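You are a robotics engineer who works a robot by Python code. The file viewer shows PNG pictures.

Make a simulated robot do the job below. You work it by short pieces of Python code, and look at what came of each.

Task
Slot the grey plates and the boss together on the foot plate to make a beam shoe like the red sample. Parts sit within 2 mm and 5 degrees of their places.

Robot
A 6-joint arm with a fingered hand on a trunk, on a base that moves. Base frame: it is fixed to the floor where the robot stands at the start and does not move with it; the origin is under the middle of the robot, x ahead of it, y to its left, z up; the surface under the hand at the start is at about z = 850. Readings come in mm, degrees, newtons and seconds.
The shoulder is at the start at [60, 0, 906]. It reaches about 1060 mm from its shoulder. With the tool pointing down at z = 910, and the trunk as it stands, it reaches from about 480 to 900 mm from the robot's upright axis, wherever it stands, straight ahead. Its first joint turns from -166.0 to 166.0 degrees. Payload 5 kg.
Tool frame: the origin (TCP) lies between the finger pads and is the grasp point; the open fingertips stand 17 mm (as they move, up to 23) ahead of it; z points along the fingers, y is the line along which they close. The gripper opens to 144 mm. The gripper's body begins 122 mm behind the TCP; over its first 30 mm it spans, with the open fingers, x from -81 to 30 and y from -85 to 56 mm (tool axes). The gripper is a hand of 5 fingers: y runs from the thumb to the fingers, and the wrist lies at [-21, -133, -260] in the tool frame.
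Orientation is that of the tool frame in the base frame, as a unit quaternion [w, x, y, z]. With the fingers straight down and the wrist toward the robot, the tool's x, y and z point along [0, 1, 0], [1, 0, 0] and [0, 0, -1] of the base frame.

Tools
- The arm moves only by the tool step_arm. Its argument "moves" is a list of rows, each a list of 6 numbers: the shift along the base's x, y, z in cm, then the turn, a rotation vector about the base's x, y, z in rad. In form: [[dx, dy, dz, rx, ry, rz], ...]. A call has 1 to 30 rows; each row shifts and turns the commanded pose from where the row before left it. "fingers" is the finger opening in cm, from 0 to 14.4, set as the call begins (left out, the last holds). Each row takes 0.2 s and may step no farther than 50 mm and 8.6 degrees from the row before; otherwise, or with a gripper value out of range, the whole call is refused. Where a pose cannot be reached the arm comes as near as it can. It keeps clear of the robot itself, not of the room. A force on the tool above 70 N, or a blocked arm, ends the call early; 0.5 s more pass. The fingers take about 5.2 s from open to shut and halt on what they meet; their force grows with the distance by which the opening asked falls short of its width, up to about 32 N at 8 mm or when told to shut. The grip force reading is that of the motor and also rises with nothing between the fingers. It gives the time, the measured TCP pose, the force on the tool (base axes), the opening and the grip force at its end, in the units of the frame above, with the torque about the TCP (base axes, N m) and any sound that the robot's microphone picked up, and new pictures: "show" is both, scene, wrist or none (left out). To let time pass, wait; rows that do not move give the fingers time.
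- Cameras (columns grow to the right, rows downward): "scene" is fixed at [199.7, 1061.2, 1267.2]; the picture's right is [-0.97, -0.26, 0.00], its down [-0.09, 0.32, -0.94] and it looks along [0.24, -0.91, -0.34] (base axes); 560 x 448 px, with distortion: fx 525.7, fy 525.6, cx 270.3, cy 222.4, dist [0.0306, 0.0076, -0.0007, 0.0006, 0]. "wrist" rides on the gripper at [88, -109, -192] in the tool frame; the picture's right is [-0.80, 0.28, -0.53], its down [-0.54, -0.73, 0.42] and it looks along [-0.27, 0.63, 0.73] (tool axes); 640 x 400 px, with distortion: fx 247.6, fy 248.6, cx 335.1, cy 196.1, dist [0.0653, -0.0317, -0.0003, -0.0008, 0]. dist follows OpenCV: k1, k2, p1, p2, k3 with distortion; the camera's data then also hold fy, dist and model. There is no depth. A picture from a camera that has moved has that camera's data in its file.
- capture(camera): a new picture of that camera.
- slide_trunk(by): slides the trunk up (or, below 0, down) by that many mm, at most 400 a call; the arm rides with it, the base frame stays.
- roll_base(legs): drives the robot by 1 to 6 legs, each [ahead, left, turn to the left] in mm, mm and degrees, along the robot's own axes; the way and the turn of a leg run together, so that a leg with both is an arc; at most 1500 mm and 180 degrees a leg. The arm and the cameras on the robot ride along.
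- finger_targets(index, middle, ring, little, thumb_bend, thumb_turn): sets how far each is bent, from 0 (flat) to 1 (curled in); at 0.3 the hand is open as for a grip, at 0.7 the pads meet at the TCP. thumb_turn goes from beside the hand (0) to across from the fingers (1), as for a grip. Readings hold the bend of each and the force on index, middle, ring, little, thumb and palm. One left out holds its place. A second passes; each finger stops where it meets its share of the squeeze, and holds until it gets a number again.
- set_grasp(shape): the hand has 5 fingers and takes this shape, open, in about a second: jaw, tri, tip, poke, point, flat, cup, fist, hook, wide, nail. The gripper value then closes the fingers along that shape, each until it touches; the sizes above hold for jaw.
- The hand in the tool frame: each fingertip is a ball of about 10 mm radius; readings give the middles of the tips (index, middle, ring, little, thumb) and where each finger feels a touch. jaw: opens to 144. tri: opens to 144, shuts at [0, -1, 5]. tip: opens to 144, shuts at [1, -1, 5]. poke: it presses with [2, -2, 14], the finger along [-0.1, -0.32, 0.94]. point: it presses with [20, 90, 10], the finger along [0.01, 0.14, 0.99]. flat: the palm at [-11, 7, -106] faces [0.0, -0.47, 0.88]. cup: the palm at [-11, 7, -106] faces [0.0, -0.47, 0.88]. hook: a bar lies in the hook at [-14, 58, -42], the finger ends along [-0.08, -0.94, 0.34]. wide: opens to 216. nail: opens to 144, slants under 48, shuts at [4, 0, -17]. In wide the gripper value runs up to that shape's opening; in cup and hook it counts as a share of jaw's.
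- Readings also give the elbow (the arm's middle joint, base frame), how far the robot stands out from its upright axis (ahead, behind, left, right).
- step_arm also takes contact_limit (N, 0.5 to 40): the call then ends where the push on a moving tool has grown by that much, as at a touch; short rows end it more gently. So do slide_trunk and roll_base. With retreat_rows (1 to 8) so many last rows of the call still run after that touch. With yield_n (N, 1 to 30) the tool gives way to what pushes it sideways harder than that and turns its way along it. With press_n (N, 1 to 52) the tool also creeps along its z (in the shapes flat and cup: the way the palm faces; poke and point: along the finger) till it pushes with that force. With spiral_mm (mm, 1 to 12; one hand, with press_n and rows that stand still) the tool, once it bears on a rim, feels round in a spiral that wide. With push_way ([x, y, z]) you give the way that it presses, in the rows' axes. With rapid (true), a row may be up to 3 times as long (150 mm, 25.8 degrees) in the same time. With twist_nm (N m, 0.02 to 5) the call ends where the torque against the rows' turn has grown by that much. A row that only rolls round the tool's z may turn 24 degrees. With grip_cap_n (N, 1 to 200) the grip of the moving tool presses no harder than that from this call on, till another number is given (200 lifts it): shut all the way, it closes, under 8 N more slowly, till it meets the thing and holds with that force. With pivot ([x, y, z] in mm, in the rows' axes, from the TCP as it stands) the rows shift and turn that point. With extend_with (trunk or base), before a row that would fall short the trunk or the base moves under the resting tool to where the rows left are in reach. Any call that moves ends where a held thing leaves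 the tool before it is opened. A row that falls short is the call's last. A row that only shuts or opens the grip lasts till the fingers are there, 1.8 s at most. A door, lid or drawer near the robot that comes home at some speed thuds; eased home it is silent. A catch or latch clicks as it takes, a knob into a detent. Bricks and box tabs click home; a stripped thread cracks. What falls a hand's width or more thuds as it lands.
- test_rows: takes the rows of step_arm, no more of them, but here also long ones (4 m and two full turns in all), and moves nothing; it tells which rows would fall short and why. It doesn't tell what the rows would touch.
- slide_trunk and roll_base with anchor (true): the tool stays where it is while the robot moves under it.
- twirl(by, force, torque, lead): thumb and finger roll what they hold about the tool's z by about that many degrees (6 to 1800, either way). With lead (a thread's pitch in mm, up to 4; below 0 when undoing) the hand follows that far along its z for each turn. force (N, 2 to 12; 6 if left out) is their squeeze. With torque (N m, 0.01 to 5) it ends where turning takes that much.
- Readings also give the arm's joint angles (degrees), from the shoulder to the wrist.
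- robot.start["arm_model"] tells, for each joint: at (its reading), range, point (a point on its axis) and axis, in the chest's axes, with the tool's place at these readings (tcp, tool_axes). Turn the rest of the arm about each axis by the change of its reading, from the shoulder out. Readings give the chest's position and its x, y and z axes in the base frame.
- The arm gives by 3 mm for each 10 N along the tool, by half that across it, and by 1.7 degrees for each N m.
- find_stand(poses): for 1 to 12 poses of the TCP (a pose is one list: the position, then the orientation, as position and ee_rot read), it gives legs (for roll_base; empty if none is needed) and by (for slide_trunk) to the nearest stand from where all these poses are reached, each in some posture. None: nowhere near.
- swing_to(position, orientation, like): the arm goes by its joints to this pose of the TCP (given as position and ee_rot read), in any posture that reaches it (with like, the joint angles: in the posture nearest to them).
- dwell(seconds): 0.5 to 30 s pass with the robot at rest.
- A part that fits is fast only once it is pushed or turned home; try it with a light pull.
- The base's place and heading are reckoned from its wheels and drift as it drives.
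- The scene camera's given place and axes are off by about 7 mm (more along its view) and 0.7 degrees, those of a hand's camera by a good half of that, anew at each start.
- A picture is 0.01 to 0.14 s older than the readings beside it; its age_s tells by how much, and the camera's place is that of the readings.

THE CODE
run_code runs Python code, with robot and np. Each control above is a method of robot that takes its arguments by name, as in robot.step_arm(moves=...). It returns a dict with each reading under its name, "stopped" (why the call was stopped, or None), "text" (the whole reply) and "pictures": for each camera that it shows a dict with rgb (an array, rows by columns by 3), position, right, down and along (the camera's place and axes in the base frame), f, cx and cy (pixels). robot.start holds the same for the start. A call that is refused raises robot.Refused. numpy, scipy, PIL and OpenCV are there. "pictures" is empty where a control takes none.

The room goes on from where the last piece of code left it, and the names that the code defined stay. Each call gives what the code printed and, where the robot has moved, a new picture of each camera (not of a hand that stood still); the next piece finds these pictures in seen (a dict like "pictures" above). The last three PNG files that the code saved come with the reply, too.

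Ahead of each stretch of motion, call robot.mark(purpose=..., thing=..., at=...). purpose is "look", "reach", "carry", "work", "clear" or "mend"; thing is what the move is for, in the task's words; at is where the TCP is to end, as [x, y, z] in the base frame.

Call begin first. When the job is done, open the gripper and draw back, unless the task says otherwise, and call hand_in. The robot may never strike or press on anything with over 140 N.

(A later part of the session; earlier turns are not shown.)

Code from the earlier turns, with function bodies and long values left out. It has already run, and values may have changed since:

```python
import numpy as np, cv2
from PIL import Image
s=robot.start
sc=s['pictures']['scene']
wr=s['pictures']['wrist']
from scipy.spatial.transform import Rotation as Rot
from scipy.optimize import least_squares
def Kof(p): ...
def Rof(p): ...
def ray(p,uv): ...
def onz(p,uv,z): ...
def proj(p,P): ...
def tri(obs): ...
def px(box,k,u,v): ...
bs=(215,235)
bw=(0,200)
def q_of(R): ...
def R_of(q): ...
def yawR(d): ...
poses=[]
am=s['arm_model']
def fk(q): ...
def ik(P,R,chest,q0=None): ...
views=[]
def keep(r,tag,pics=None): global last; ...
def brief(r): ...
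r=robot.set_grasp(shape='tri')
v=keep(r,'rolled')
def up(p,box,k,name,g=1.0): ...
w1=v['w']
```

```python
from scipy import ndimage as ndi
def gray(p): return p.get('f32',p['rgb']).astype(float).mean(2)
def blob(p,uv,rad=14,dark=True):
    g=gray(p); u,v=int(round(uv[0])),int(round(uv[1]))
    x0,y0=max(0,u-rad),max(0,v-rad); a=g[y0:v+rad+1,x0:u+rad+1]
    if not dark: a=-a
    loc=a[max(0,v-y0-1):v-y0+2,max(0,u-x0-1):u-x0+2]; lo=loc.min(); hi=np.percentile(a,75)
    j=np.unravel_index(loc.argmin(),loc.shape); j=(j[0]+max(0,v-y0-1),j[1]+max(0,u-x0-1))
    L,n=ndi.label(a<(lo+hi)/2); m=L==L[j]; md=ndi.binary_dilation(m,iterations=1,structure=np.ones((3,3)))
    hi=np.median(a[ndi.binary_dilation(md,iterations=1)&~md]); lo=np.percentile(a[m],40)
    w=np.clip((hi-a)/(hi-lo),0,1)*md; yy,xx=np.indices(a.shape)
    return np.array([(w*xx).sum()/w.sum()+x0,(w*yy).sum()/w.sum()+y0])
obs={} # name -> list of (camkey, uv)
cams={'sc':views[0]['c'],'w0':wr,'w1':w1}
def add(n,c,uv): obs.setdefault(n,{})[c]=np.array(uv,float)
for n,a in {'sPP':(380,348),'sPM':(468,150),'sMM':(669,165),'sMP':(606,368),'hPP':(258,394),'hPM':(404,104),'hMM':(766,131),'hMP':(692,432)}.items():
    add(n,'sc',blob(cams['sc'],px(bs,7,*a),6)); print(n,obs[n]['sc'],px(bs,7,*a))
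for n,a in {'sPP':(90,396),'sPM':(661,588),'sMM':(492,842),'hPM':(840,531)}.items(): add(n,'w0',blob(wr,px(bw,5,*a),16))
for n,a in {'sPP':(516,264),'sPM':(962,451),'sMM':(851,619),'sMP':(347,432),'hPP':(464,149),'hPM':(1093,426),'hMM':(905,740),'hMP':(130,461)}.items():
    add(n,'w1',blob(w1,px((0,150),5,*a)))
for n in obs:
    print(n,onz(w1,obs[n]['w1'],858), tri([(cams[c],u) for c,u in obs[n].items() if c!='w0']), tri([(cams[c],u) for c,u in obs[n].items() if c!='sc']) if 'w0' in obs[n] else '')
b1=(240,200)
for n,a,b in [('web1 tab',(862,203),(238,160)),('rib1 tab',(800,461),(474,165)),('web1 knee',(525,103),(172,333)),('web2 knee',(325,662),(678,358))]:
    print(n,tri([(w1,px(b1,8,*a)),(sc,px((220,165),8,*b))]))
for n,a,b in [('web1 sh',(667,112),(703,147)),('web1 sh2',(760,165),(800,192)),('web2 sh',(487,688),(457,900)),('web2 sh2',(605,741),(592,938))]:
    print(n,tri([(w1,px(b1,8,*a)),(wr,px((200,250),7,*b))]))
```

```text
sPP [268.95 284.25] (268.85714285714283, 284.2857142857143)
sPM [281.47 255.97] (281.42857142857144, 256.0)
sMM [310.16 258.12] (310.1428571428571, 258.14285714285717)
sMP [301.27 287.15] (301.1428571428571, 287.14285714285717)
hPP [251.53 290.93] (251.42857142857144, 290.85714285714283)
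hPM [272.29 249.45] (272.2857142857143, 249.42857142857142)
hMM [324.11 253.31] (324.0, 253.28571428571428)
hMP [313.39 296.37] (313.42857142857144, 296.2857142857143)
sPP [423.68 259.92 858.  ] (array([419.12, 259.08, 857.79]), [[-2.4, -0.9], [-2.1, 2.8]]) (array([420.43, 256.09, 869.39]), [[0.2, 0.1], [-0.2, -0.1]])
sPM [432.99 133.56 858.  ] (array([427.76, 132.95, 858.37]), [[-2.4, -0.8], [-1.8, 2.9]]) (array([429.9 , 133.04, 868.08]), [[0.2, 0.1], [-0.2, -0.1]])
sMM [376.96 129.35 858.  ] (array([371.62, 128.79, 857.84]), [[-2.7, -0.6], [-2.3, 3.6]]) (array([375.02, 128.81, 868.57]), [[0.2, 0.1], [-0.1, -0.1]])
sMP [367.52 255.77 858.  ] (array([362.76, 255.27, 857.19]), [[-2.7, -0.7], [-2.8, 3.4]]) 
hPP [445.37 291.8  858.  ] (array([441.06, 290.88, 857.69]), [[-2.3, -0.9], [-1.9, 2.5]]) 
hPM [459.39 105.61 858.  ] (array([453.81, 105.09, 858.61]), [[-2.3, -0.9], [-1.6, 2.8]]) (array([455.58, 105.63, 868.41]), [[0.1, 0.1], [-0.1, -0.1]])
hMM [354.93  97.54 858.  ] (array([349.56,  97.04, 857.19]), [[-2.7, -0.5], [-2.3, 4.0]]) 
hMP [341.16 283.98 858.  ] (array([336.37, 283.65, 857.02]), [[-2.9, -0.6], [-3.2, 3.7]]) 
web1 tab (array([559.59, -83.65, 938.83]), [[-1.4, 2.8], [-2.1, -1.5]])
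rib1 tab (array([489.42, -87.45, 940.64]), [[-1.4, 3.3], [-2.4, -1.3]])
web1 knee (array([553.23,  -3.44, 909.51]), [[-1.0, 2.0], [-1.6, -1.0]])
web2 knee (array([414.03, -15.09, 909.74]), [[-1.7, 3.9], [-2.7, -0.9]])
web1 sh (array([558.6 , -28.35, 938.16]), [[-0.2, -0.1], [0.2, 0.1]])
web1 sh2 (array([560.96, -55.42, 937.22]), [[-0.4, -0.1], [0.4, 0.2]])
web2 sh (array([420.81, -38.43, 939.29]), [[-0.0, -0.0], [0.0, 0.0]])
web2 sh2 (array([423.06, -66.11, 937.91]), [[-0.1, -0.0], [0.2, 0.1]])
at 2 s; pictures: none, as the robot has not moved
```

```python
from scipy.spatial.transform import Slerp
def cur(): return np.array(last['position'],float),R_of(last['ee_rot'])
def path_rows(wps,R1=None,n=None,vmax=40,rmax=7.5,rwin=(0,1),blend=25):
    P0,Ra=cur(); R1=Ra if R1 is None else R1
    pts=[P0]+[np.array(w,float) for w in wps]; dense=[pts[0]]
    for i in range(1,len(pts)-1):
        a,b,c=pts[i-1],pts[i],pts[i+1]; d=min(blend,np.linalg.norm(b-a)/2,np.linalg.norm(c-b)/2)
        p=b+(a-b)/np.linalg.norm(a-b)*d; q=b+(c-b)/np.linalg.norm(c-b)*d
        dense+=[(1-t)**2*p+2*t*(1-t)*b+t*t*q for t in np.linspace(0,1,12)]
    dense.append(pts[-1]); dense=np.array(dense); S=np.r_[0,np.cumsum(np.linalg.norm(np.diff(dense,axis=0),axis=1))]+np.arange(len(dense))*1e-9
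    rv=(R1*Ra.inv()).as_rotvec()
    N=n or 2
    while True:
        w=np.minimum(np.minimum(np.arange(N)+.6,N-np.arange(N)-.4),2.5); t=np.r_[0,np.cumsum(w)]/w.sum()
        P=np.c_[[np.interp(t*S[-1],S,dense[:,k]) for k in range(3)]].T
        f=np.clip((t-rwin[0])/(rwin[1]-rwin[0]),0,1)
        dP=np.diff(P,axis=0); dR=np.diff(f)[:,None]*rv
        if np.linalg.norm(dP,axis=1).max()<=vmax and np.degrees(np.linalg.norm(dR,axis=1).max())<=rmax: break
        N+=1
    return np.c_[dP/10,dR].tolist()
def go(wps,R1=None,n=None,vmax=40,rmax=7.5,rwin=(0,1),blend=25,still=0,**kw):
    global last
    rows=path_rows(wps,R1,n,vmax,rmax,rwin,blend)+[[0.]*6]*still
    r=robot.step_arm(moves=rows,**kw); last=r; brief(r); return r
robot.mark(purpose='reach',thing='grey plate (first long web) in the rack',at=[562,-85,985])
r=go([(562,-85,1030),(562,-85,985)],yawR(4.3),n=20,fingers=3.2)
v=keep(r,'above web1')
```

```text
{'stopped': None, 'time_s': 7.5, 'position': [560.0, -84.8, 985.7], 'ee_rot': [-0.001, 0.682, 0.731, 0.001], 'wrist_force': [0.0, 0.0, -0.3], 'ft_torque': [-0.01, 0.01, 0.0], 'opening': 31.8, 'grip_force': 0.1, 'finger forces': [0.0, 0.0, 0.0, 0.1, 0.1, 0.0], 'fingertips': [[13.1, 25.9, 4.4], [-12.7, 26.4, 5.0], [-35.2, -9.9, -79.1], [-51.2, -12.0, -89.3], [0.4, -27.9, 2.8]]}
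at 8 s; pictures: scene, wrist
```

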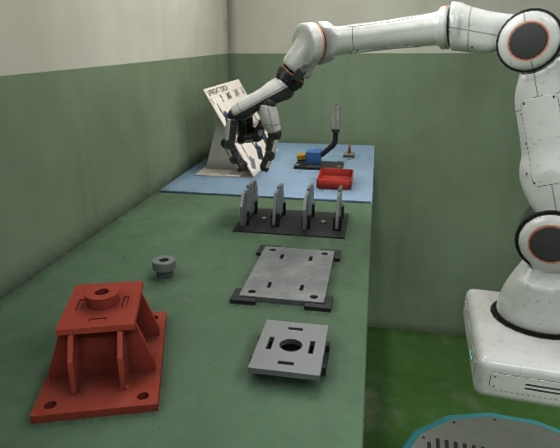

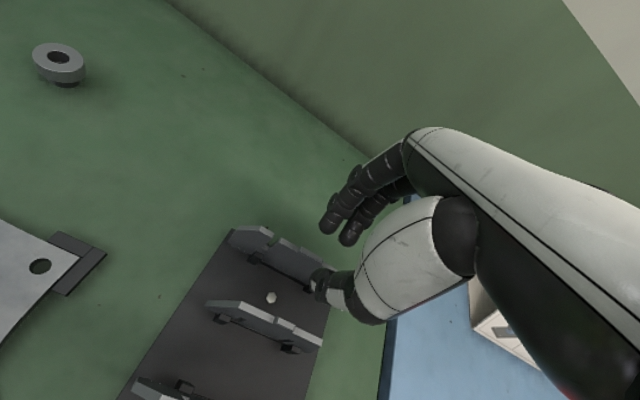

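```python
cams['w2']=w2=v['w']
up(w2,(190,200,380,370),7,'a.png',0.6)
up(v['c'],(210,110,360,245),8,'b.png',0.7)
up(w2,(110,280,330,400),6,'c.png',0.6)
P,R=cur(); tips=P+R.apply(np.array(last['fingertips']))
print(tips); print((proj(w2,tips)-(190,200)+.5)*7-.5); print((proj(v['c'],tips)-(210,110)+.5)*8-.5)
for vv in views:
    P=np.array(vv['r']['position']);R=R_of(vv['r']['ee_rot']); print(R.inv().apply(vv['w']['position']-P), (R.inv()*Rot.from_matrix(Rof(vv['w']).T)).as_rotvec(degrees=True))
print(last['text'])
```

```text
[[ 584.93  -69.92  981.34]
 [ 587.22  -95.63  980.67]
 [ 552.57 -120.82 1064.7 ]
 [ 551.58 -136.96 1074.85]
 [ 532.14  -86.33  982.9 ]]
[[ 958.86  152.55]
 [1098.06  241.55]
 [1646.09  390.83]
 [1843.25  463.64]
 [ 914.55  542.55]]
[[200.96 452.19]
 [221.32 434.22]
 [355.06 139.8 ]
 [373.48  96.55]
 [391.76 445.09]]
[  86.66 -110.1  -192.65] [-34.97  45.9  142.42]
[  86.34 -109.5  -193.97] [-34.88  45.82 142.25]
time_s: 7.5
position: [560.0, -84.8, 985.7]
ee_rot: [-0.001, 0.682, 0.731, 0.001]
wrist_force: [0.0, 0.0, -0.3]
ft_torque: [-0.01, 0.01, 0.0]
opening: 31.8
grip_force: 0.1
shape: tri
bend: [0.61, 0.62, 0.95, 0.96, 0.61, 1.0]
finger forces: [0.0, 0.0, 0.0, 0.1, 0.1, 0.0]
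fingertips: [[13.1, 25.9, 4.4], [-12.7, 26.4, 5.0], [-35.2, -9.9, -79.1], [-51.2, -12.0, -89.3], [0.4, -27.9, 2.8]]
joint angles: [13.6, 8.0, 0.0, 87.9, -1.2, 57.7, -38.9]
elbow: [29.0, -21.9, 1250.3]
joints allow a turn about the tool's z of: [120.0, -80.0]
trunk travel left (down, up): [-315.0, 275.0]
robot x, y, heading: [-117.3, 2.4, -0.1]
stands out: [761.0, 319.0, 319.0, 319.0]
chest position: [-116.4, -0.6, 906.3]
chest axes: [[1.0, -0.0007, -0.001], [0.0007, 1.0, -0.0001], [0.001, 0.0001, 1.0]]
at 8 s; pictures: a.png, b.png, c.png
```

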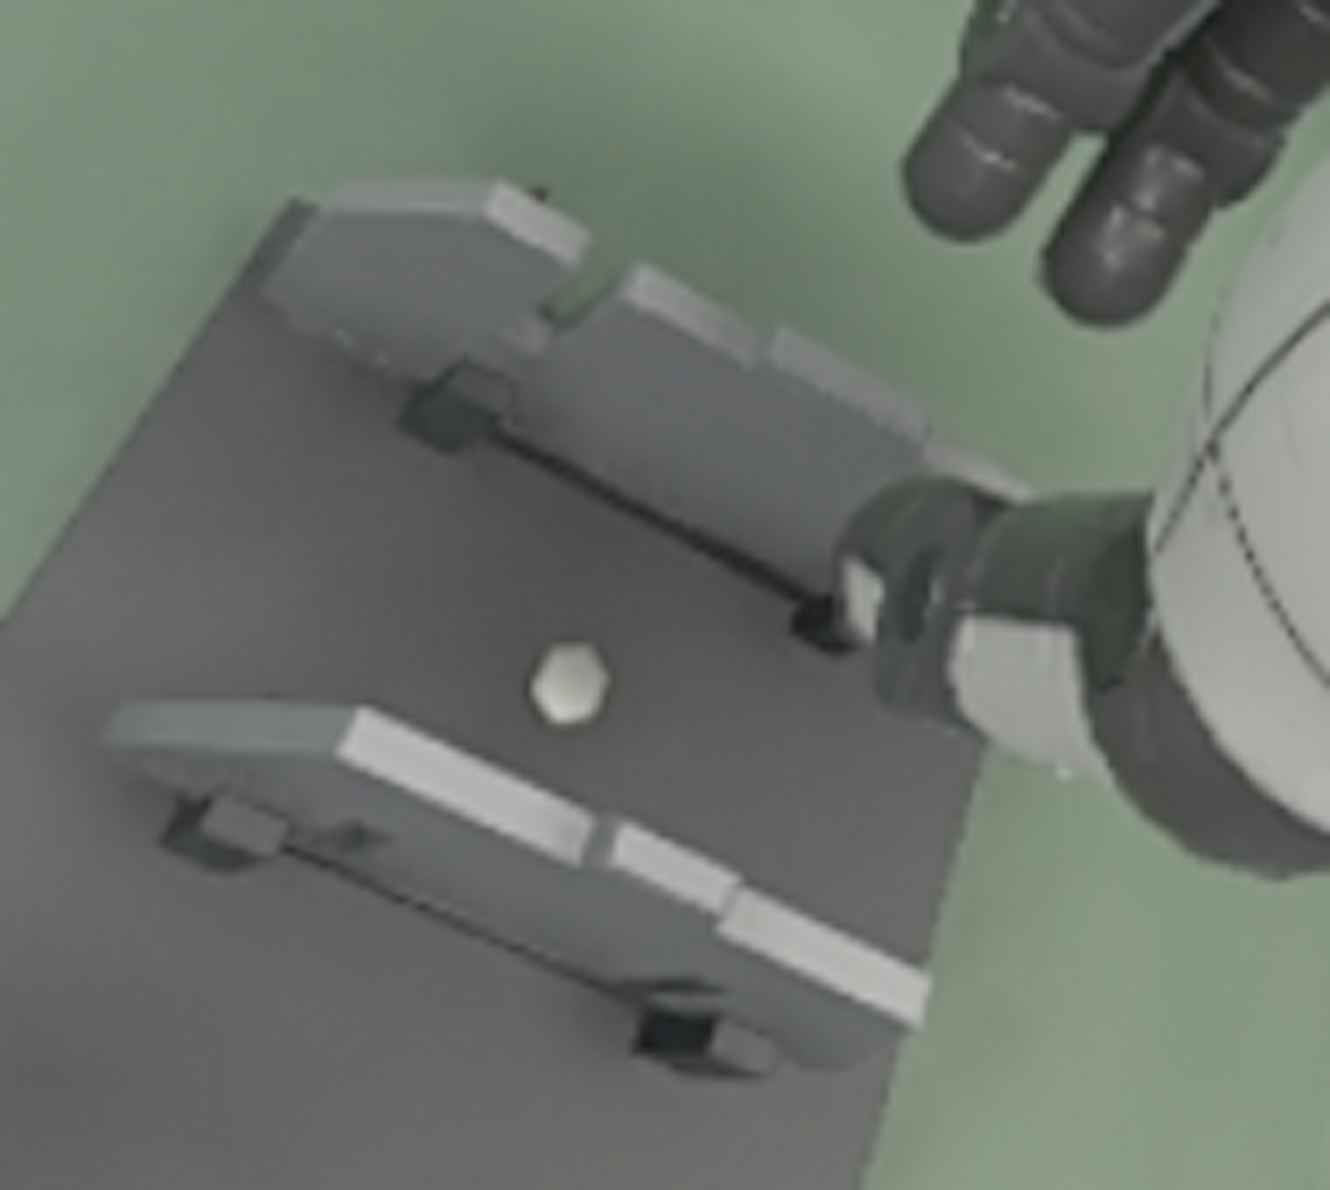

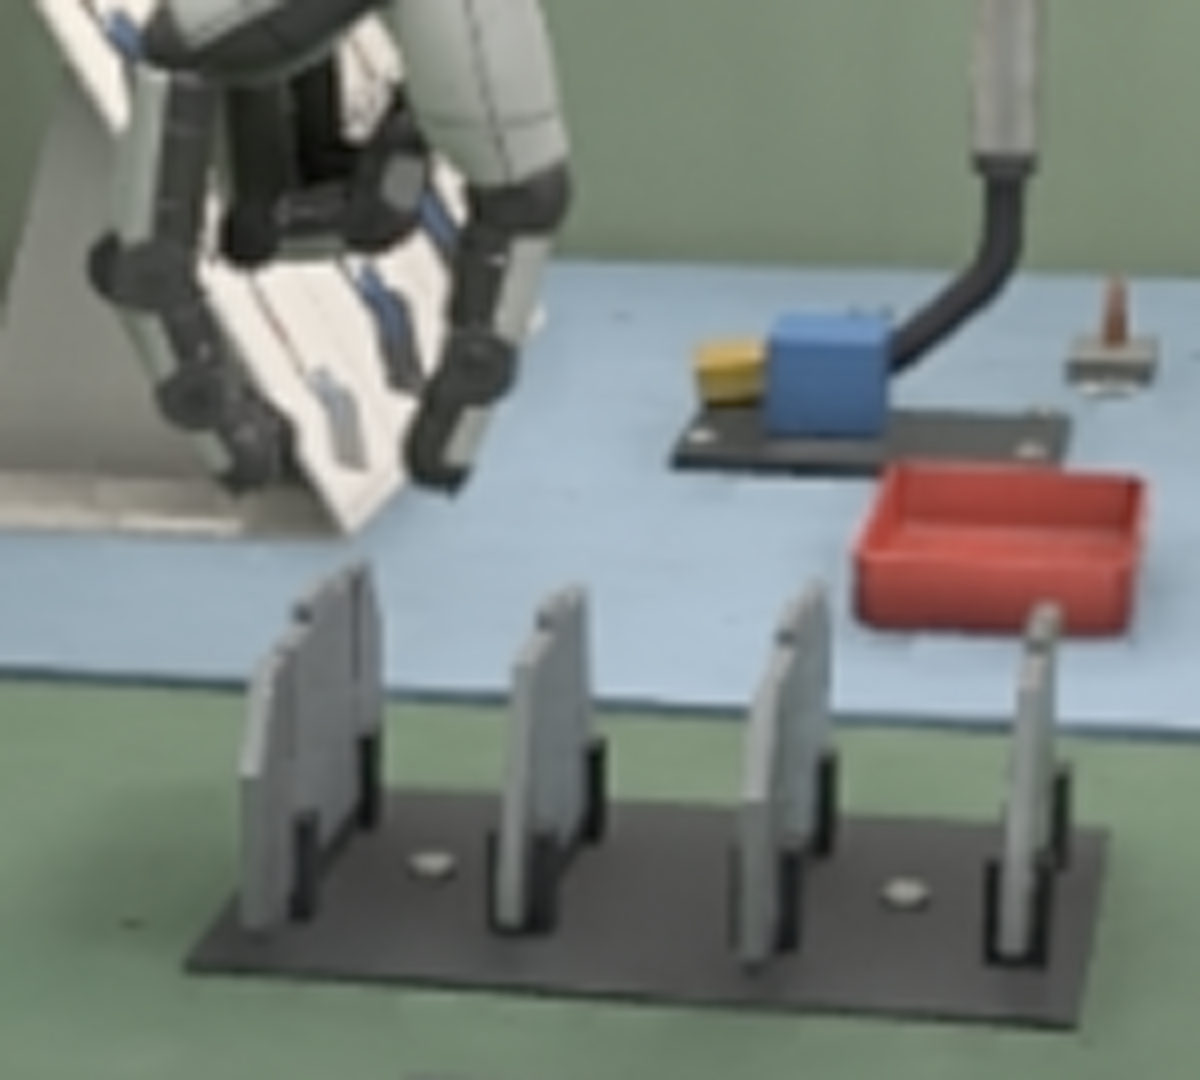

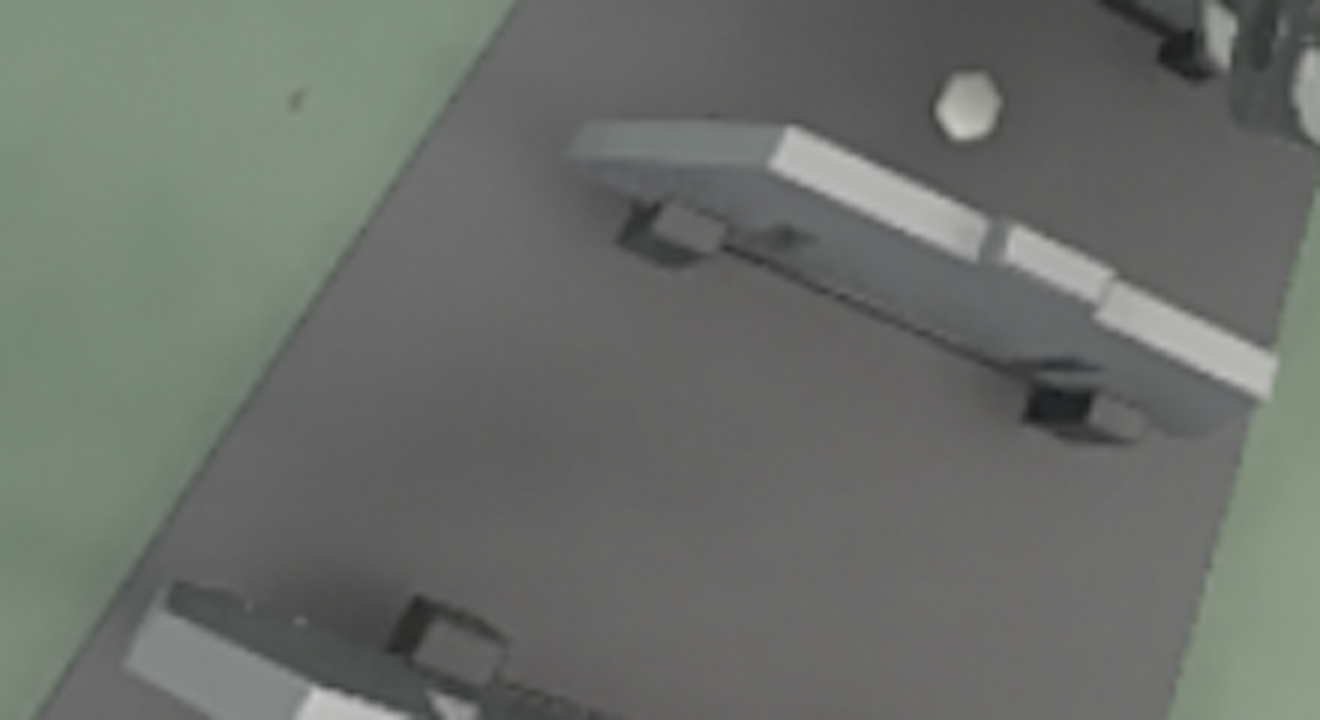

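```python
b2=(190,200); bsr=(220,165); b0=(200,250)
def A(n,**k):
    for c,uv in k.items(): add(n,c,uv)
A('w1tab',w2=px(b2,7,846,384),w1=px(b1,8,862,203),w0=px(b0,7,908,228),sc=px(bsr,8,238,157))
A('w1sh',w2=px(b2,7,536,223),w1=px(b1,8,667,112),w0=px(b0,7,703,147))
A('w1sh2',w2=px(b2,7,693,314),w1=px(b1,8,760,165),w0=px(b0,7,800,192))
A('r1tab',w2=px(b2,7,673,866),w1=px(b1,8,800,461),sc=px(bsr,8,474,163))
A('r1sh',w2=px(b2,7,466,786),w1=px(b1,8,688,422))
A('r1sh2',w2=px(b2,7,825,957))
A('r1c',w2=px(b2,7,350,728),w1=px(b1,8,624,389),w0=px(b0,7,641,492),sc=px(bsr,8,441,222))
A('w1c',w2=px(b2,7,492,197),w1=px(b1,8,641,98),w0=px(b0,7,675,135),sc=px(bsr,8,188,224))
A('w1knee',w2=px(b2,7,334,198),w1=px(b1,8,525,103),sc=px(bsr,8,172,333))
A('w2knee',w2=px((110,280),6,145,628),w1=px(b1,8,325,662),sc=px(bsr,8,678,358),w0=px(b0,7,285,853))
A('w2sh',w1=px(b1,8,487,688),w0=px(b0,7,457,900))
A('w2sh2',w1=px(b1,8,605,741),w0=px(b0,7,592,938))
A('bolt',w2=px(b2,7,570,683),w0=px(b0,7,711,421),sc=px(bsr,8,352,423))
A('rackc',w2=px(b2,7,293,197),w1=px(b1,8,443,110),w0=px(b0,7,495,93),sc=px(bsr,8,103,523))
A('rackc2',w1=px(b1,8,22,1170),sc=px(bsr,8,997,580))
A('boss',w2=blob(w2,(58,57),14),w1=blob(w1,(198,121),7),w0=blob(wr,(150,161),9),sc=px((20,245),6,863,90))
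A('hPM',w2=blob(w2,(40,266),18))
known=[] # (cam, world point, uv, sigma)
P,R=cur(); tips=P+R.apply(np.array(last['fingertips']))
known+=[('w2',tips[0],px(b2,7,968,175),1.0),('w2',tips[1],px(b2,7,1105,262),1.0),('sc',tips[4],px((210,110),8,437,455),1.0),('sc',tips[0],px((210,110),8,250,458),1.0)]
def adj(p,d):
    # d: shift (camera axes, mm) and turn (camera axes, deg)
    R=Rof(p); q=dict(p); q['position']=np.array(p['position'])+R.T@d[:3]
    Rn=Rot.from_rotvec(d[3:],degrees=True).as_matrix().T@R; q['right'],q['down'],q['along']=Rn; return q
def odo(p,d):
    M=Rot.from_euler('z',d[2],degrees=True); q=dict(p); q['position']=M.apply(p['position'])+[d[0],d[1],0]
    for k in('right','down','along'): q[k]=M.apply(p[k])
    return q
def BA(verbose=True):
    global C,X,mount,scd
    names=[n for n in obs if len(obs[n])>1]; wk=[c for c in cams if c!='sc']
    X0=np.array([tri([(cams[c],u) for c,u in obs[n].items()])[0] for n in names])
    def build(x):
        C={'sc':adj(cams['sc'],x[6:12])}
        for i,c in enumerate(wk):
            p=adj(cams[c],x[:6]+x[15+6*i:21+6*i]); C[c]=odo(p,x[12:15]) if c=='w0' else p
        return C,dict(zip(names,x[15+6*len(wk):].reshape(-1,3)))
    per={c:[n for n in names if c in obs[n]] for c in cams}
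    sig={n:(0.15 if n[0] in 'sht' else 0.4) for n in names}
    def f(x):
        C,X=build(x); r=[x[:3]/2.5,x[3:6]/.3,x[6:9]/6,x[9:12]/.6,x[12:14]/4,[x[14]/.4]]
        for i in range(len(wk)): r+=[x[15+6*i:18+6*i]/.4,x[18+6*i:21+6*i]/.06]
        for c in cams:
            if per[c]: r.append(((proj(C[c],[X[n] for n in per[c]])-[obs[n][c] for n in per[c]])/np.array([[sig[n]] for n in per[c]])).ravel())
        for c,P,uv,sg in known: r.append((proj(C[c],P)[0]-uv)/sg)
        z=np.array([X[n][2] for n in names if n[0] in 'sh' and len(n)==3]); r.append((z-z.mean())/.1)
        return np.concatenate(r)
    o=least_squares(f,np.r_[np.zeros(15+6*len(wk)),X0.ravel()],loss='soft_l1',f_scale=2,x_scale='jac')
    C,X=build(o.x); mount=o.x[:6]; scd=o.x[6:12]
    sd=np.sqrt(np.diag(np.linalg.inv(o.jac.T@o.jac)))
    print('mount',mount,sd[:6],'scene',scd,'odo',o.x[12:15],'cost',o.cost); print(dict(zip(wk,o.x[15:15+6*len(wk)].reshape(-1,6))))
    if verbose:
        for n in names: print(n,X[n],{c:(proj(C[c],X[n])[0]-u).round(1).tolist() for c,u in obs[n].items()})
        for c,P,uv,sg in known: print(c,proj(C[c],P)[0]-uv)
BA()
```

```text
mount [-1.84 -2.22 -0.54  0.18  0.15 -0.02] [1.05 1.09 1.77 0.15 0.14 0.18] scene [-2.52 -2.53 12.79  0.06 -0.52 -0.22] odo [ 1.57  0.22 -0.05] cost 17.902044348402544
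{'w0': array([ 0.08, -0.08, -0.1 ,  0.  , -0.  ,  0.  ]), 'w1': array([-0.02,  0.03, -0.12,  0.01, -0.03, -0.02]), 'w2': array([-0.1 , -0.  ,  0.21, -0.  ,  0.04,  0.02])}
sPP [424.76 261.32 861.95] {'sc': [0.0, 0.0], 'w0': [-0.0, -0.0], 'w1': [0.0, 0.0]}
sPM [434.31 135.97 861.95] {'sc': [0.1, 0.0], 'w0': [0.0, 0.0], 'w1': [0.0, -0.1]}
sMM [378.58 131.62 861.96] {'sc': [-0.0, 0.1], 'w0': [0.0, 0.0], 'w1': [0.0, -0.0]}
sMP [368.94 257.07 861.94] {'sc': [-0.0, -0.0], 'w1': [-0.0, 0.0]}
hPP [446.29 293.08 861.93] {'sc': [0.0, -0.0], 'w1': [-0.0, -0.0]}
hPM [460.37 108.17 861.95] {'sc': [0.1, -0.1], 'w0': [-0.1, 0.0], 'w1': [-0.0, 0.1], 'w2': [0.1, -0.1]}
hMM [356.8  100.07 861.93] {'sc': [0.1, -0.1], 'w1': [-0.0, -0.1]}
hMP [342.69 284.93 861.96] {'sc': [-0.1, 0.0], 'w1': [-0.0, 0.1]}
w1tab [568.73 -80.84 939.83] {'w2': [0.4, -0.0], 'w1': [-0.7, 0.1], 'w0': [-0.3, 0.3], 'sc': [-0.5, -0.3]}
w1sh [564.13 -27.18 935.36] {'w2': [-0.0, 0.1], 'w1': [-0.0, -0.1], 'w0': [0.1, -0.1]}
w1sh2 [567.1  -55.12 933.2 ] {'w2': [-0.1, 0.0], 'w1': [-0.3, -0.1], 'w0': [0.4, 0.0]}
r1tab [498.95 -87.01 940.93] {'w2': [-0.2, -0.1], 'w1': [0.4, 0.5], 'sc': [-0.4, -0.1]}
r1sh [496.18 -59.39 935.42] {'w2': [-0.0, -0.0], 'w1': [0.0, 0.0]}
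r1c [495.36 -42.84 935.43] {'w2': [-0.1, -0.1], 'w1': [0.3, 0.0], 'w0': [-0.1, -0.1], 'sc': [0.3, 0.1]}
w1c [563.06 -19.6  936.37] {'w2': [-0.2, 0.2], 'w1': [0.1, -0.2], 'w0': [0.1, -0.1], 'sc': [-0.1, 0.0]}
w1knee [561.7   -1.58 909.87] {'w2': [-0.1, -0.1], 'w1': [0.3, -0.0], 'sc': [0.1, 0.2]}
w2knee [422.95 -12.11 911.19] {'w2': [-0.1, 0.5], 'w1': [0.0, -0.3], 'sc': [-0.6, 0.3], 'w0': [0.2, -0.4]}
w2sh [424.78 -37.85 935.15] {'w1': [0.1, 0.0], 'w0': [-0.1, -0.0]}
w2sh2 [427.06 -65.81 933.9 ] {'w1': [-0.1, -0.0], 'w0': [0.0, 0.0]}
bolt [533.65 -83.93 858.95] {'w2': [-0.1, -0.1], 'w0': [0.3, 0.0], 'sc': [0.2, 0.1]}
rackc [581.63   4.75 854.57] {'w2': [-0.0, -0.2], 'w1': [-0.1, 0.2], 'w0': [0.1, 0.2], 'sc': [-0.1, -0.0]}
rackc2 [333.18 -14.36 855.93] {'w1': [-0.0, 0.0], 'sc': [-0.1, -0.0]}
boss [624.46 256.27 882.94] {'w2': [-0.0, 0.2], 'w1': [-0.1, -0.2], 'w0': [0.0, -0.2], 'sc': [0.1, -0.0]}
w2 [-0.16 -0.25]
w2 [ 0.09 -0.04]
sc [ 0.31 -0.19]
sc [-0.4   0.27]
at 8 s; pictures: none, as the robot has not moved
```

```python
robot.mark(purpose='reach',thing='grey plate (first long web) in the rack',at=[569.7,-81,921])
r=go([(569.7,-81,965),(569.7,-81,921)],yawR(4.4),n=7,fingers=2.0,blend=12)
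v=keep(r,'at web1'); cams['w3']=v['w']
up(v['w'],(190,170,420,370),6,'a.png',0.6)
up(v['c'],(210,140,310,245),9,'b.png',0.7)
```

```text
{'stopped': None, 'time_s': 9.2, 'position': [570.7, -84.8, 920.7], 'ee_rot': [-0.003, 0.678, 0.735, -0.001], 'wrist_force': [-0.3, 0.6, -0.3], 'ft_torque': [0.01, 0.0, 0.01], 'opening': 18.4, 'grip_force': 0.0, 'finger forces': [0.1, 0.0, 0.0, 0.1, 0.0, 0.0], 'fingertips': [[12.1, 20.3, 6.5], [-13.8, 20.3, 6.3], [-35.5, -9.6, -78.5], [-52.9, -12.9, -88.2], [-0.2, -21.2, 3.8]]}
at 9 s; pictures: scene, wrist, a.png, b.png
```

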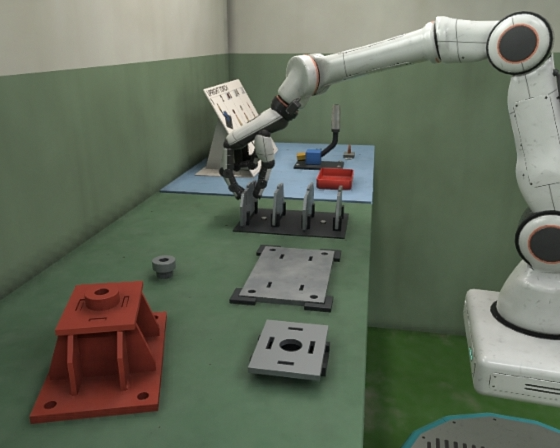

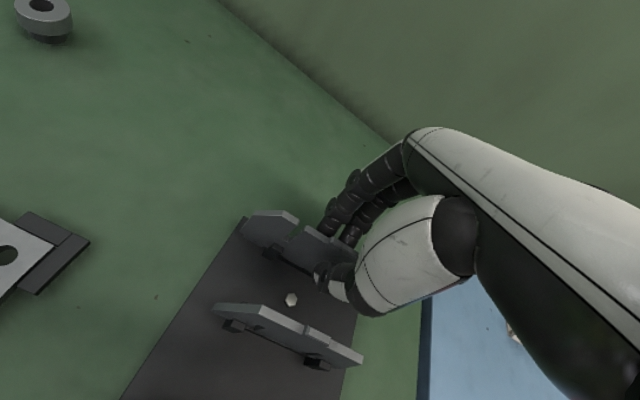

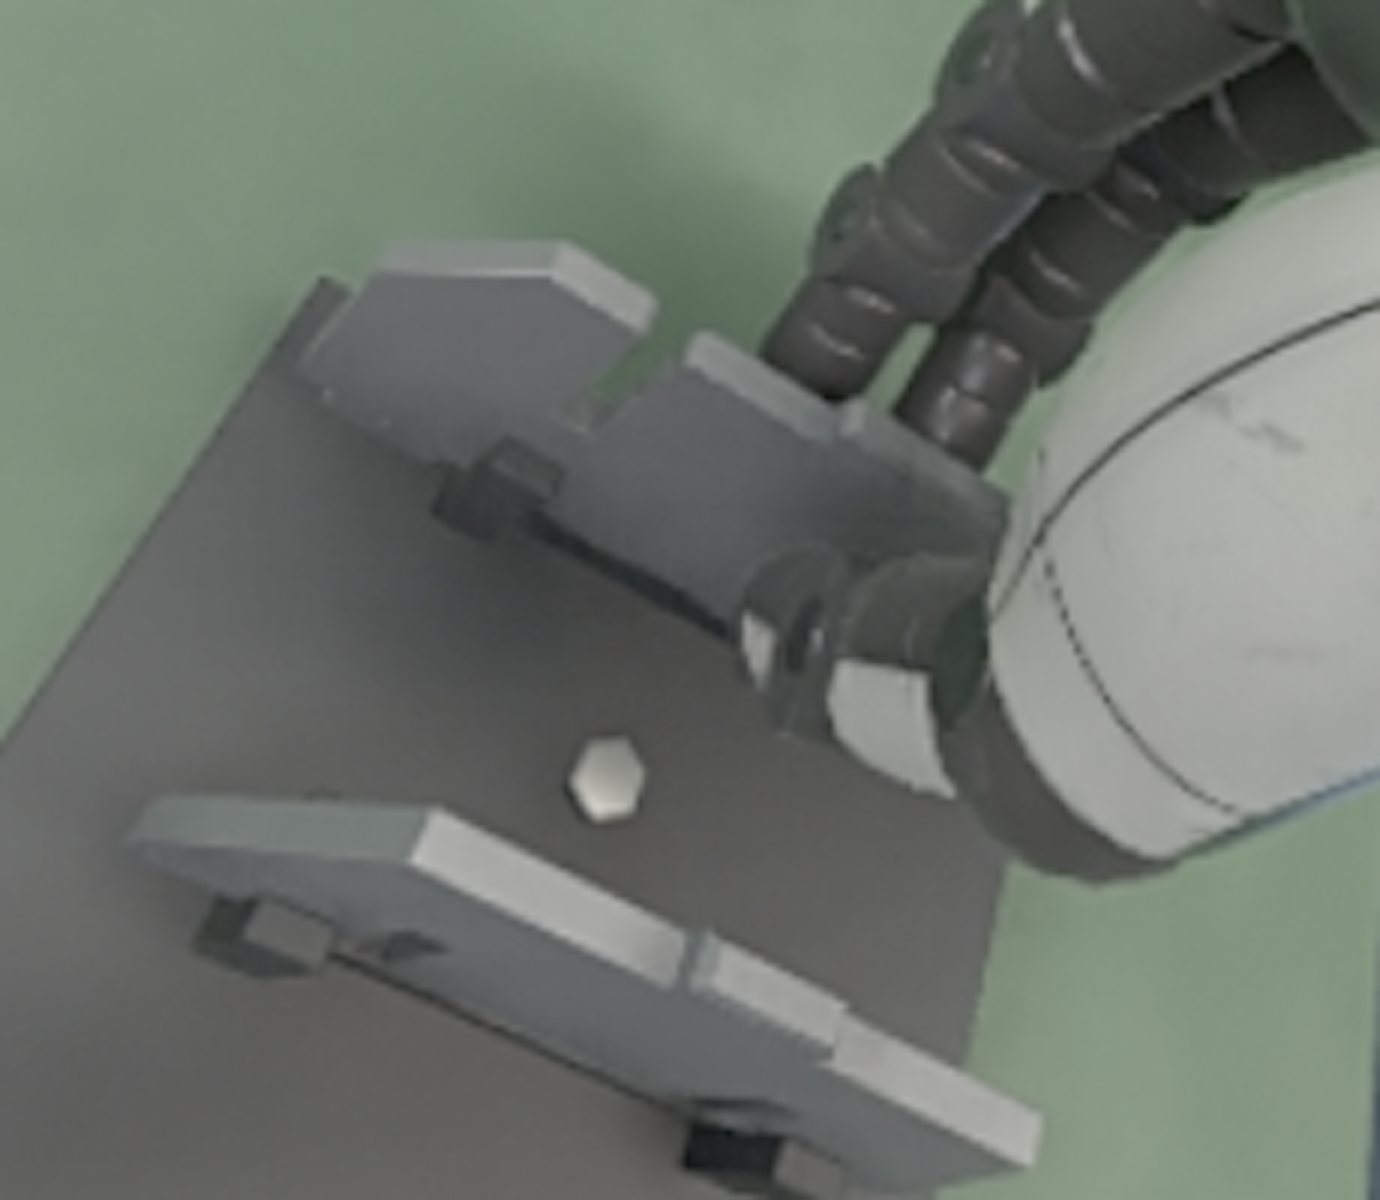

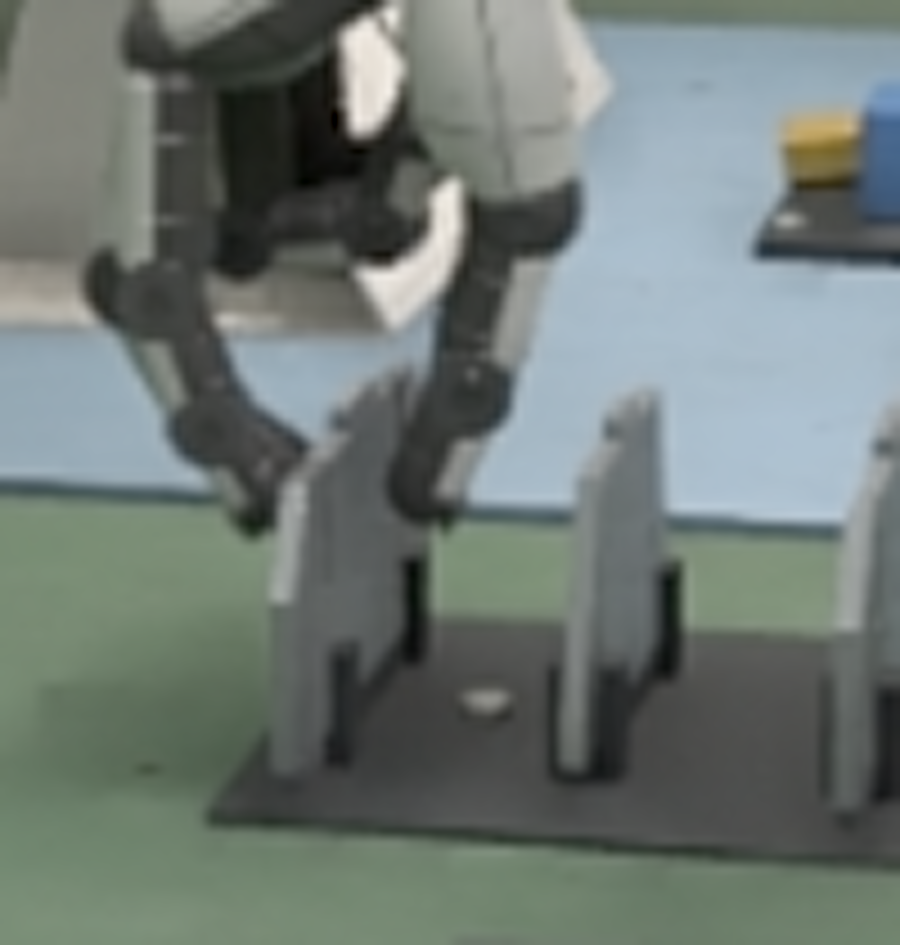

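```python
b3=(190,170)
def p3(u,v): return px(b3,6,u,v)
A('w1sh',w3=p3(606,289));A('w1sh2',w3=p3(764,386));A('w1c',w3=p3(558,259));A('w1knee',w3=p3(383,258))
A('r1tab',w3=p3(772,992));A('r1sh',w3=p3(553,899));A('r1sh2',w3=p3(938,1088));A('r1c',w3=p3(421,834))
A('bolt',w3=p3(607,780));A('rackc',w3=p3(323,275));A('boss',w3=blob(cams['w3'],(41,5),16)) if False else None
# near-face corners
A('Wa',w3=p3(548,277),w2=px(b2,7,483,214)) # top outer corner
A('Wb',w3=p3(646,335),w2=px(b2,7,575,267)) # slot outer
A('Wc',w3=p3(684,362),w2=px(b2,7,620,294)) # slot inner
A('Wd',w3=p3(826,443),w2=px(b2,7,750,366)) # tab foot
A('We',w3=p3(372,274),w2=px(b2,7,322,212)) # knee
A('Wf',w3=p3(303,371),w2=px(b2,7,262,295)) # bottom corner
A('Wa2',w3=p3(568,241),w2=px(b2,7,501,180))
A('Ra',w3=p3(409,861),w2=px(b2,7,337,750));A('Ra2',w3=p3(433,807),w2=px(b2,7,361,707))
A('Rb',w3=p3(675,988),w2=px(b2,7,581,865));A('Rc',w3=p3(694,985),w2=px(b2,7,607,860));A('Rc2',w3=p3(714,932),w2=px(b2,7,623,820))
A('Rd2',w3=p3(849,1003),w2=px(b2,7,741,877))
A('Re',w3=p3(1032,1166),w2=px(b2,7,920,1028));A('Re2',w3=p3(1044,1115),w2=px(b2,7,932,983))
A('Rk2',w3=p3(160,797),w2=px(b2,7,126,704))
BA()
ex=np.array([np.cos(np.radians(4.4)),np.sin(np.radians(4.4)),0]); ey=np.array([-ex[1],ex[0],0])
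for n in X:
    if n[0] in 'WR': o=X['w1tab'] if n[0]=='W' else X['r1tab']; d=X[n]-o; print(n,round(d@ex,1),round(d@ey,1),round(X[n][2],1))
for vv in views:
    P=np.array(vv['r']['position']);R=R_of(vv['r']['ee_rot']); print(R.inv().apply(vv['w']['position']-P), (R.inv()*Rot.from_matrix(Rof(vv['w']).T)).as_rotvec(degrees=True))
```

```text
mount [-3.48 -1.85 -1.75  0.24  0.34 -0.02] [1.09 0.97 1.78 0.13 0.14 0.18] scene [-2.95 -1.55 10.05  0.06 -0.51 -0.17] odo [ 2.   -0.07 -0.05] cost 34.6514369640703
{'w0': array([ 0.14, -0.12, -0.17,  0.  , -0.  ,  0.  ]), 'w1': array([-0.01,  0.05,  0.01,  0.01, -0.02, -0.02]), 'w2': array([ 0.54, -0.16,  0.7 ,  0.02,  0.1 , -0.02]), 'w3': array([-1.1 ,  0.19, -0.48, -0.02, -0.05,  0.03])}
sPP [425.05 261.85 860.71] {'sc': [0.0, 0.0], 'w0': [-0.0, -0.0], 'w1': [0.0, 0.0]}
sPM [434.54 136.25 860.72] {'sc': [0.1, 0.1], 'w0': [0.0, 0.0], 'w1': [0.0, -0.0]}
sMM [378.65 131.94 860.73] {'sc': [-0.0, 0.1], 'w0': [-0.0, 0.0], 'w1': [0.0, -0.0]}
sMP [369.06 257.62 860.7 ] {'sc': [-0.0, -0.0], 'w1': [-0.0, 0.0]}
hPP [446.65 293.67 860.7 ] {'sc': [0.0, -0.0], 'w1': [-0.0, -0.0]}
hPM [460.69 108.33 860.71] {'sc': [0.0, -0.0], 'w0': [-0.0, 0.0], 'w1': [-0.0, 0.1], 'w2': [0.0, -0.1]}
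hMM [356.77 100.34 860.7 ] {'sc': [0.1, -0.1], 'w1': [0.0, -0.1]}
hMP [342.77 285.51 860.71] {'sc': [-0.1, -0.0], 'w1': [-0.0, 0.1]}
w1tab [569.26 -81.31 939.04] {'w2': [0.4, 0.0], 'w1': [-0.7, 0.1], 'w0': [-0.3, 0.2], 'sc': [-0.5, -0.4]}
w1sh [564.56 -27.6  934.71] {'w2': [0.2, 0.3], 'w1': [0.0, -0.1], 'w0': [0.2, -0.0], 'w3': [-0.3, -0.2]}
w1sh2 [566.92 -54.98 934.16] {'w2': [-0.1, -0.1], 'w1': [-0.2, -0.2], 'w0': [0.5, -0.0], 'w3': [-0.1, 0.2]}
r1tab [498.96 -87.21 939.95] {'w2': [-0.5, -0.0], 'w1': [0.2, 0.5], 'sc': [-0.3, -0.0], 'w3': [0.3, -0.1]}
r1sh [496.24 -59.56 935.29] {'w2': [0.1, -0.0], 'w1': [0.1, -0.0], 'w3': [-0.2, 0.0]}
r1sh2 [ 500.09 -113.67  937.21] {'w2': [0.1, -0.4], 'w3': [-0.1, 0.3]}
r1c [495.34 -42.87 934.64] {'w2': [-0.2, 0.0], 'w1': [0.2, 0.1], 'w0': [-0.2, -0.1], 'sc': [0.4, 0.1], 'w3': [0.2, -0.1]}
w1c [563.52 -19.85 935.56] {'w2': [-0.0, 0.3], 'w1': [0.1, -0.2], 'w0': [0.2, -0.1], 'sc': [-0.1, -0.0], 'w3': [-0.1, -0.1]}
w1knee [562.36  -1.62 909.17] {'w2': [-0.0, -0.2], 'w1': [0.3, -0.1], 'sc': [0.0, 0.1], 'w3': [-0.1, 0.2]}
w2knee [422.9  -12.13 910.23] {'w2': [-0.1, 0.5], 'w1': [0.0, -0.3], 'sc': [-0.6, 0.2], 'w0': [0.2, -0.4]}
w2sh [424.63 -37.89 934.44] {'w1': [0.1, 0.0], 'w0': [-0.0, -0.0]}
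w2sh2 [426.9  -65.93 933.24] {'w1': [-0.1, -0.0], 'w0': [0.1, 0.0]}
bolt [534.  -84.7 857.6] {'w2': [-0.2, 0.2], 'w0': [0.3, 0.1], 'sc': [0.3, 0.1], 'w3': [0.1, -0.3]}
rackc [582.32   4.54 853.54] {'w2': [-0.1, -0.1], 'w1': [-0.2, 0.2], 'w0': [0.0, 0.2], 'sc': [-0.2, -0.1], 'w3': [0.1, -0.0]}
rackc2 [333.01 -14.44 854.62] {'w1': [-0.0, 0.0], 'sc': [-0.1, -0.0]}
boss [625.26 256.75 881.98] {'w2': [0.0, 0.2], 'w1': [-0.1, -0.2], 'w0': [0.0, -0.2], 'sc': [0.1, -0.0]}
Wa [562.54 -20.47 931.87] {'w3': [-0.1, -0.1], 'w2': [0.1, 0.1]}
Wb [561.47 -35.68 936.24] {'w3': [-0.1, -0.1], 'w2': [0.1, 0.2]}
Wc [565.93 -44.4  928.43] {'w3': [0.1, 0.3], 'w2': [-0.1, -0.3]}
Wd [563.26 -66.07 937.73] {'w3': [0.0, 0.0], 'w2': [-0.0, -0.0]}
We [558.05  -1.69 912.04] {'w3': [-0.0, -0.0], 'w2': [0.0, 0.0]}
Wf [555.28  -2.48 877.58] {'w3': [-0.2, -0.2], 'w2': [0.2, 0.3]}
Wa2 [566.7  -19.55 935.74] {'w3': [-0.1, -0.1], 'w2': [0.1, 0.2]}
Ra [492.77 -43.34 933.4 ] {'w3': [0.1, -0.2], 'w2': [-0.1, 0.3]}
Ra2 [499.13 -43.55 930.03] {'w3': [-0.0, 0.1], 'w2': [0.0, -0.1]}
Rb [495.33 -78.21 933.89] {'w3': [-0.0, 0.1], 'w2': [0.0, -0.1]}
Rc [498.41 -83.34 927.  ] {'w3': [0.1, -0.3], 'w2': [-0.1, 0.4]}
Rc2 [503.36 -81.86 930.  ] {'w3': [-0.1, 0.3], 'w2': [0.1, -0.3]}
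Rd2 [502.06 -96.79 940.34] {'w3': [-0.0, 0.1], 'w2': [0.0, -0.1]}
Re [ 499.83 -133.66  931.46] {'w3': [-0.1, 0.2], 'w2': [0.1, -0.3]}
Re2 [ 504.87 -131.91  933.83] {'w3': [-0.1, 0.3], 'w2': [0.1, -0.4]}
Rk2 [497.77 -23.27 866.74] {'w3': [0.0, -0.0], 'w2': [-0.0, 0.0]}
w2 [-0.29 -0.18]
w2 [-0.13  0.01]
sc [ 0.38 -0.48]
sc [-0.27 -0.  ]
Wa -2.0 61.2 931.9
Wb -4.3 46.1 936.2
Wc -0.5 37.1 928.4
Wd -4.8 15.7 937.7
We -5.1 80.2 912.0
Wf -7.9 79.7 877.6
Wa2 2.2 61.8 935.7
Ra -2.8 44.2 933.4
Ra2 3.5 43.5 930.0
Rb -2.9 9.2 933.9
Rc -0.3 3.9 927.0
Rc2 4.8 5.0 930.0
Rd2 2.3 -9.8 940.3
Re -2.7 -46.4 931.5
Re2 2.5 -45.0 933.8
Rk2 3.7 63.8 866.7
[  86.66 -110.1  -192.65] [-34.97  45.9  142.42]
[  86.34 -109.5  -193.97] [-34.88  45.82 142.25]
[  88.88 -107.91 -193.13] [-35.22  45.86 142.24]
at 9 s; pictures: none, as the robot has not moved
```

```python
r=robot.capture(camera='wrist'); print(r['text'],r['taken']); p=r['pictures']['wrist']; print(p['position'],cams['w3']['position'],seen['wrist']['position'])
Ps=np.array(s['position']);Rs=R_of(s['ee_rot']); print(Rs.inv().apply(wr['position']-Ps),(Rs.inv()*Rot.from_matrix(Rof(wr).T)).as_rotvec(degrees=True))
print(blob(p,(291,299),12,False),blob(cams['w3'],(291,299),12,False))
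print((Rot.from_matrix(Rof(p).T)*Rot.from_matrix(Rof(cams['w3']).T).inv()).as_rotvec(degrees=True))
```

```text
taken 
[ 457.1   -5.4 1114.7] [ 457.1   -5.4 1114.7] [ 457.1   -5.4 1114.7]
[  88.06 -110.68 -192.1 ] [-34.98  45.79 142.3 ]
[290.79 299.92] [290.79 299.92]
[0. 0. 0.]
at 9 s; pictures: none, as the robot has not moved
```

```python
r=robot.step_arm(moves=[[0]*6],fingers=0); last=r; print(r['text'])
v=keep(r,'grip web1'); cams['w4']=v['w']
up(v['w'],(190,170,420,370),6,'a.png',0.6)
up(v['c'],(210,140,310,245),9,'b.png',0.7)
```

```text
time_s: 10.7
position: [570.7, -84.8, 920.2]
ee_rot: [-0.003, 0.678, 0.735, -0.001]
wrist_force: [-0.4, -0.1, 0.3]
mean force: [0.06, 0.01, 0.39]
ft_torque: [0.01, -0.01, -0.05]
opening: 0.4
grip_force: 31.8
shape: tri
bend: [0.69, 0.7, 0.98, 1.0, 0.7, 1.0]
finger forces: [15.6, 14.0, 0.0, 0.0, 29.3, 0.0]
fingertips: [[13.7, 10.1, 6.0], [-12.0, 9.5, 5.0], [-35.0, -10.1, -85.5], [-51.2, -9.2, -93.9], [-0.6, -11.4, 4.3]]
touch: [[13.4, 2.4, 5.5], [-12.3, 3.5, 4.8], -, -, [-0.7, -2.5, 4.0]]
joint angles: [13.1, 10.6, 0.0, 93.9, 3.6, 48.0, -39.0]
elbow: [45.9, -24.5, 1249.1]
joints allow a turn about the tool's z of: [130.0, -90.0]
trunk travel left (down, up): [-315.0, 275.0]
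robot x, y, heading: [-117.3, 2.4, -0.1]
stands out: [760.0, 319.0, 319.0, 319.0]
chest position: [-116.3, -0.6, 906.3]
chest axes: [[1.0, -0.0007, -0.0011], [0.0007, 1.0, -0.0001], [0.0011, 0.0001, 1.0]]
at 11 s; pictures: scene, wrist, a.png, b.png
```

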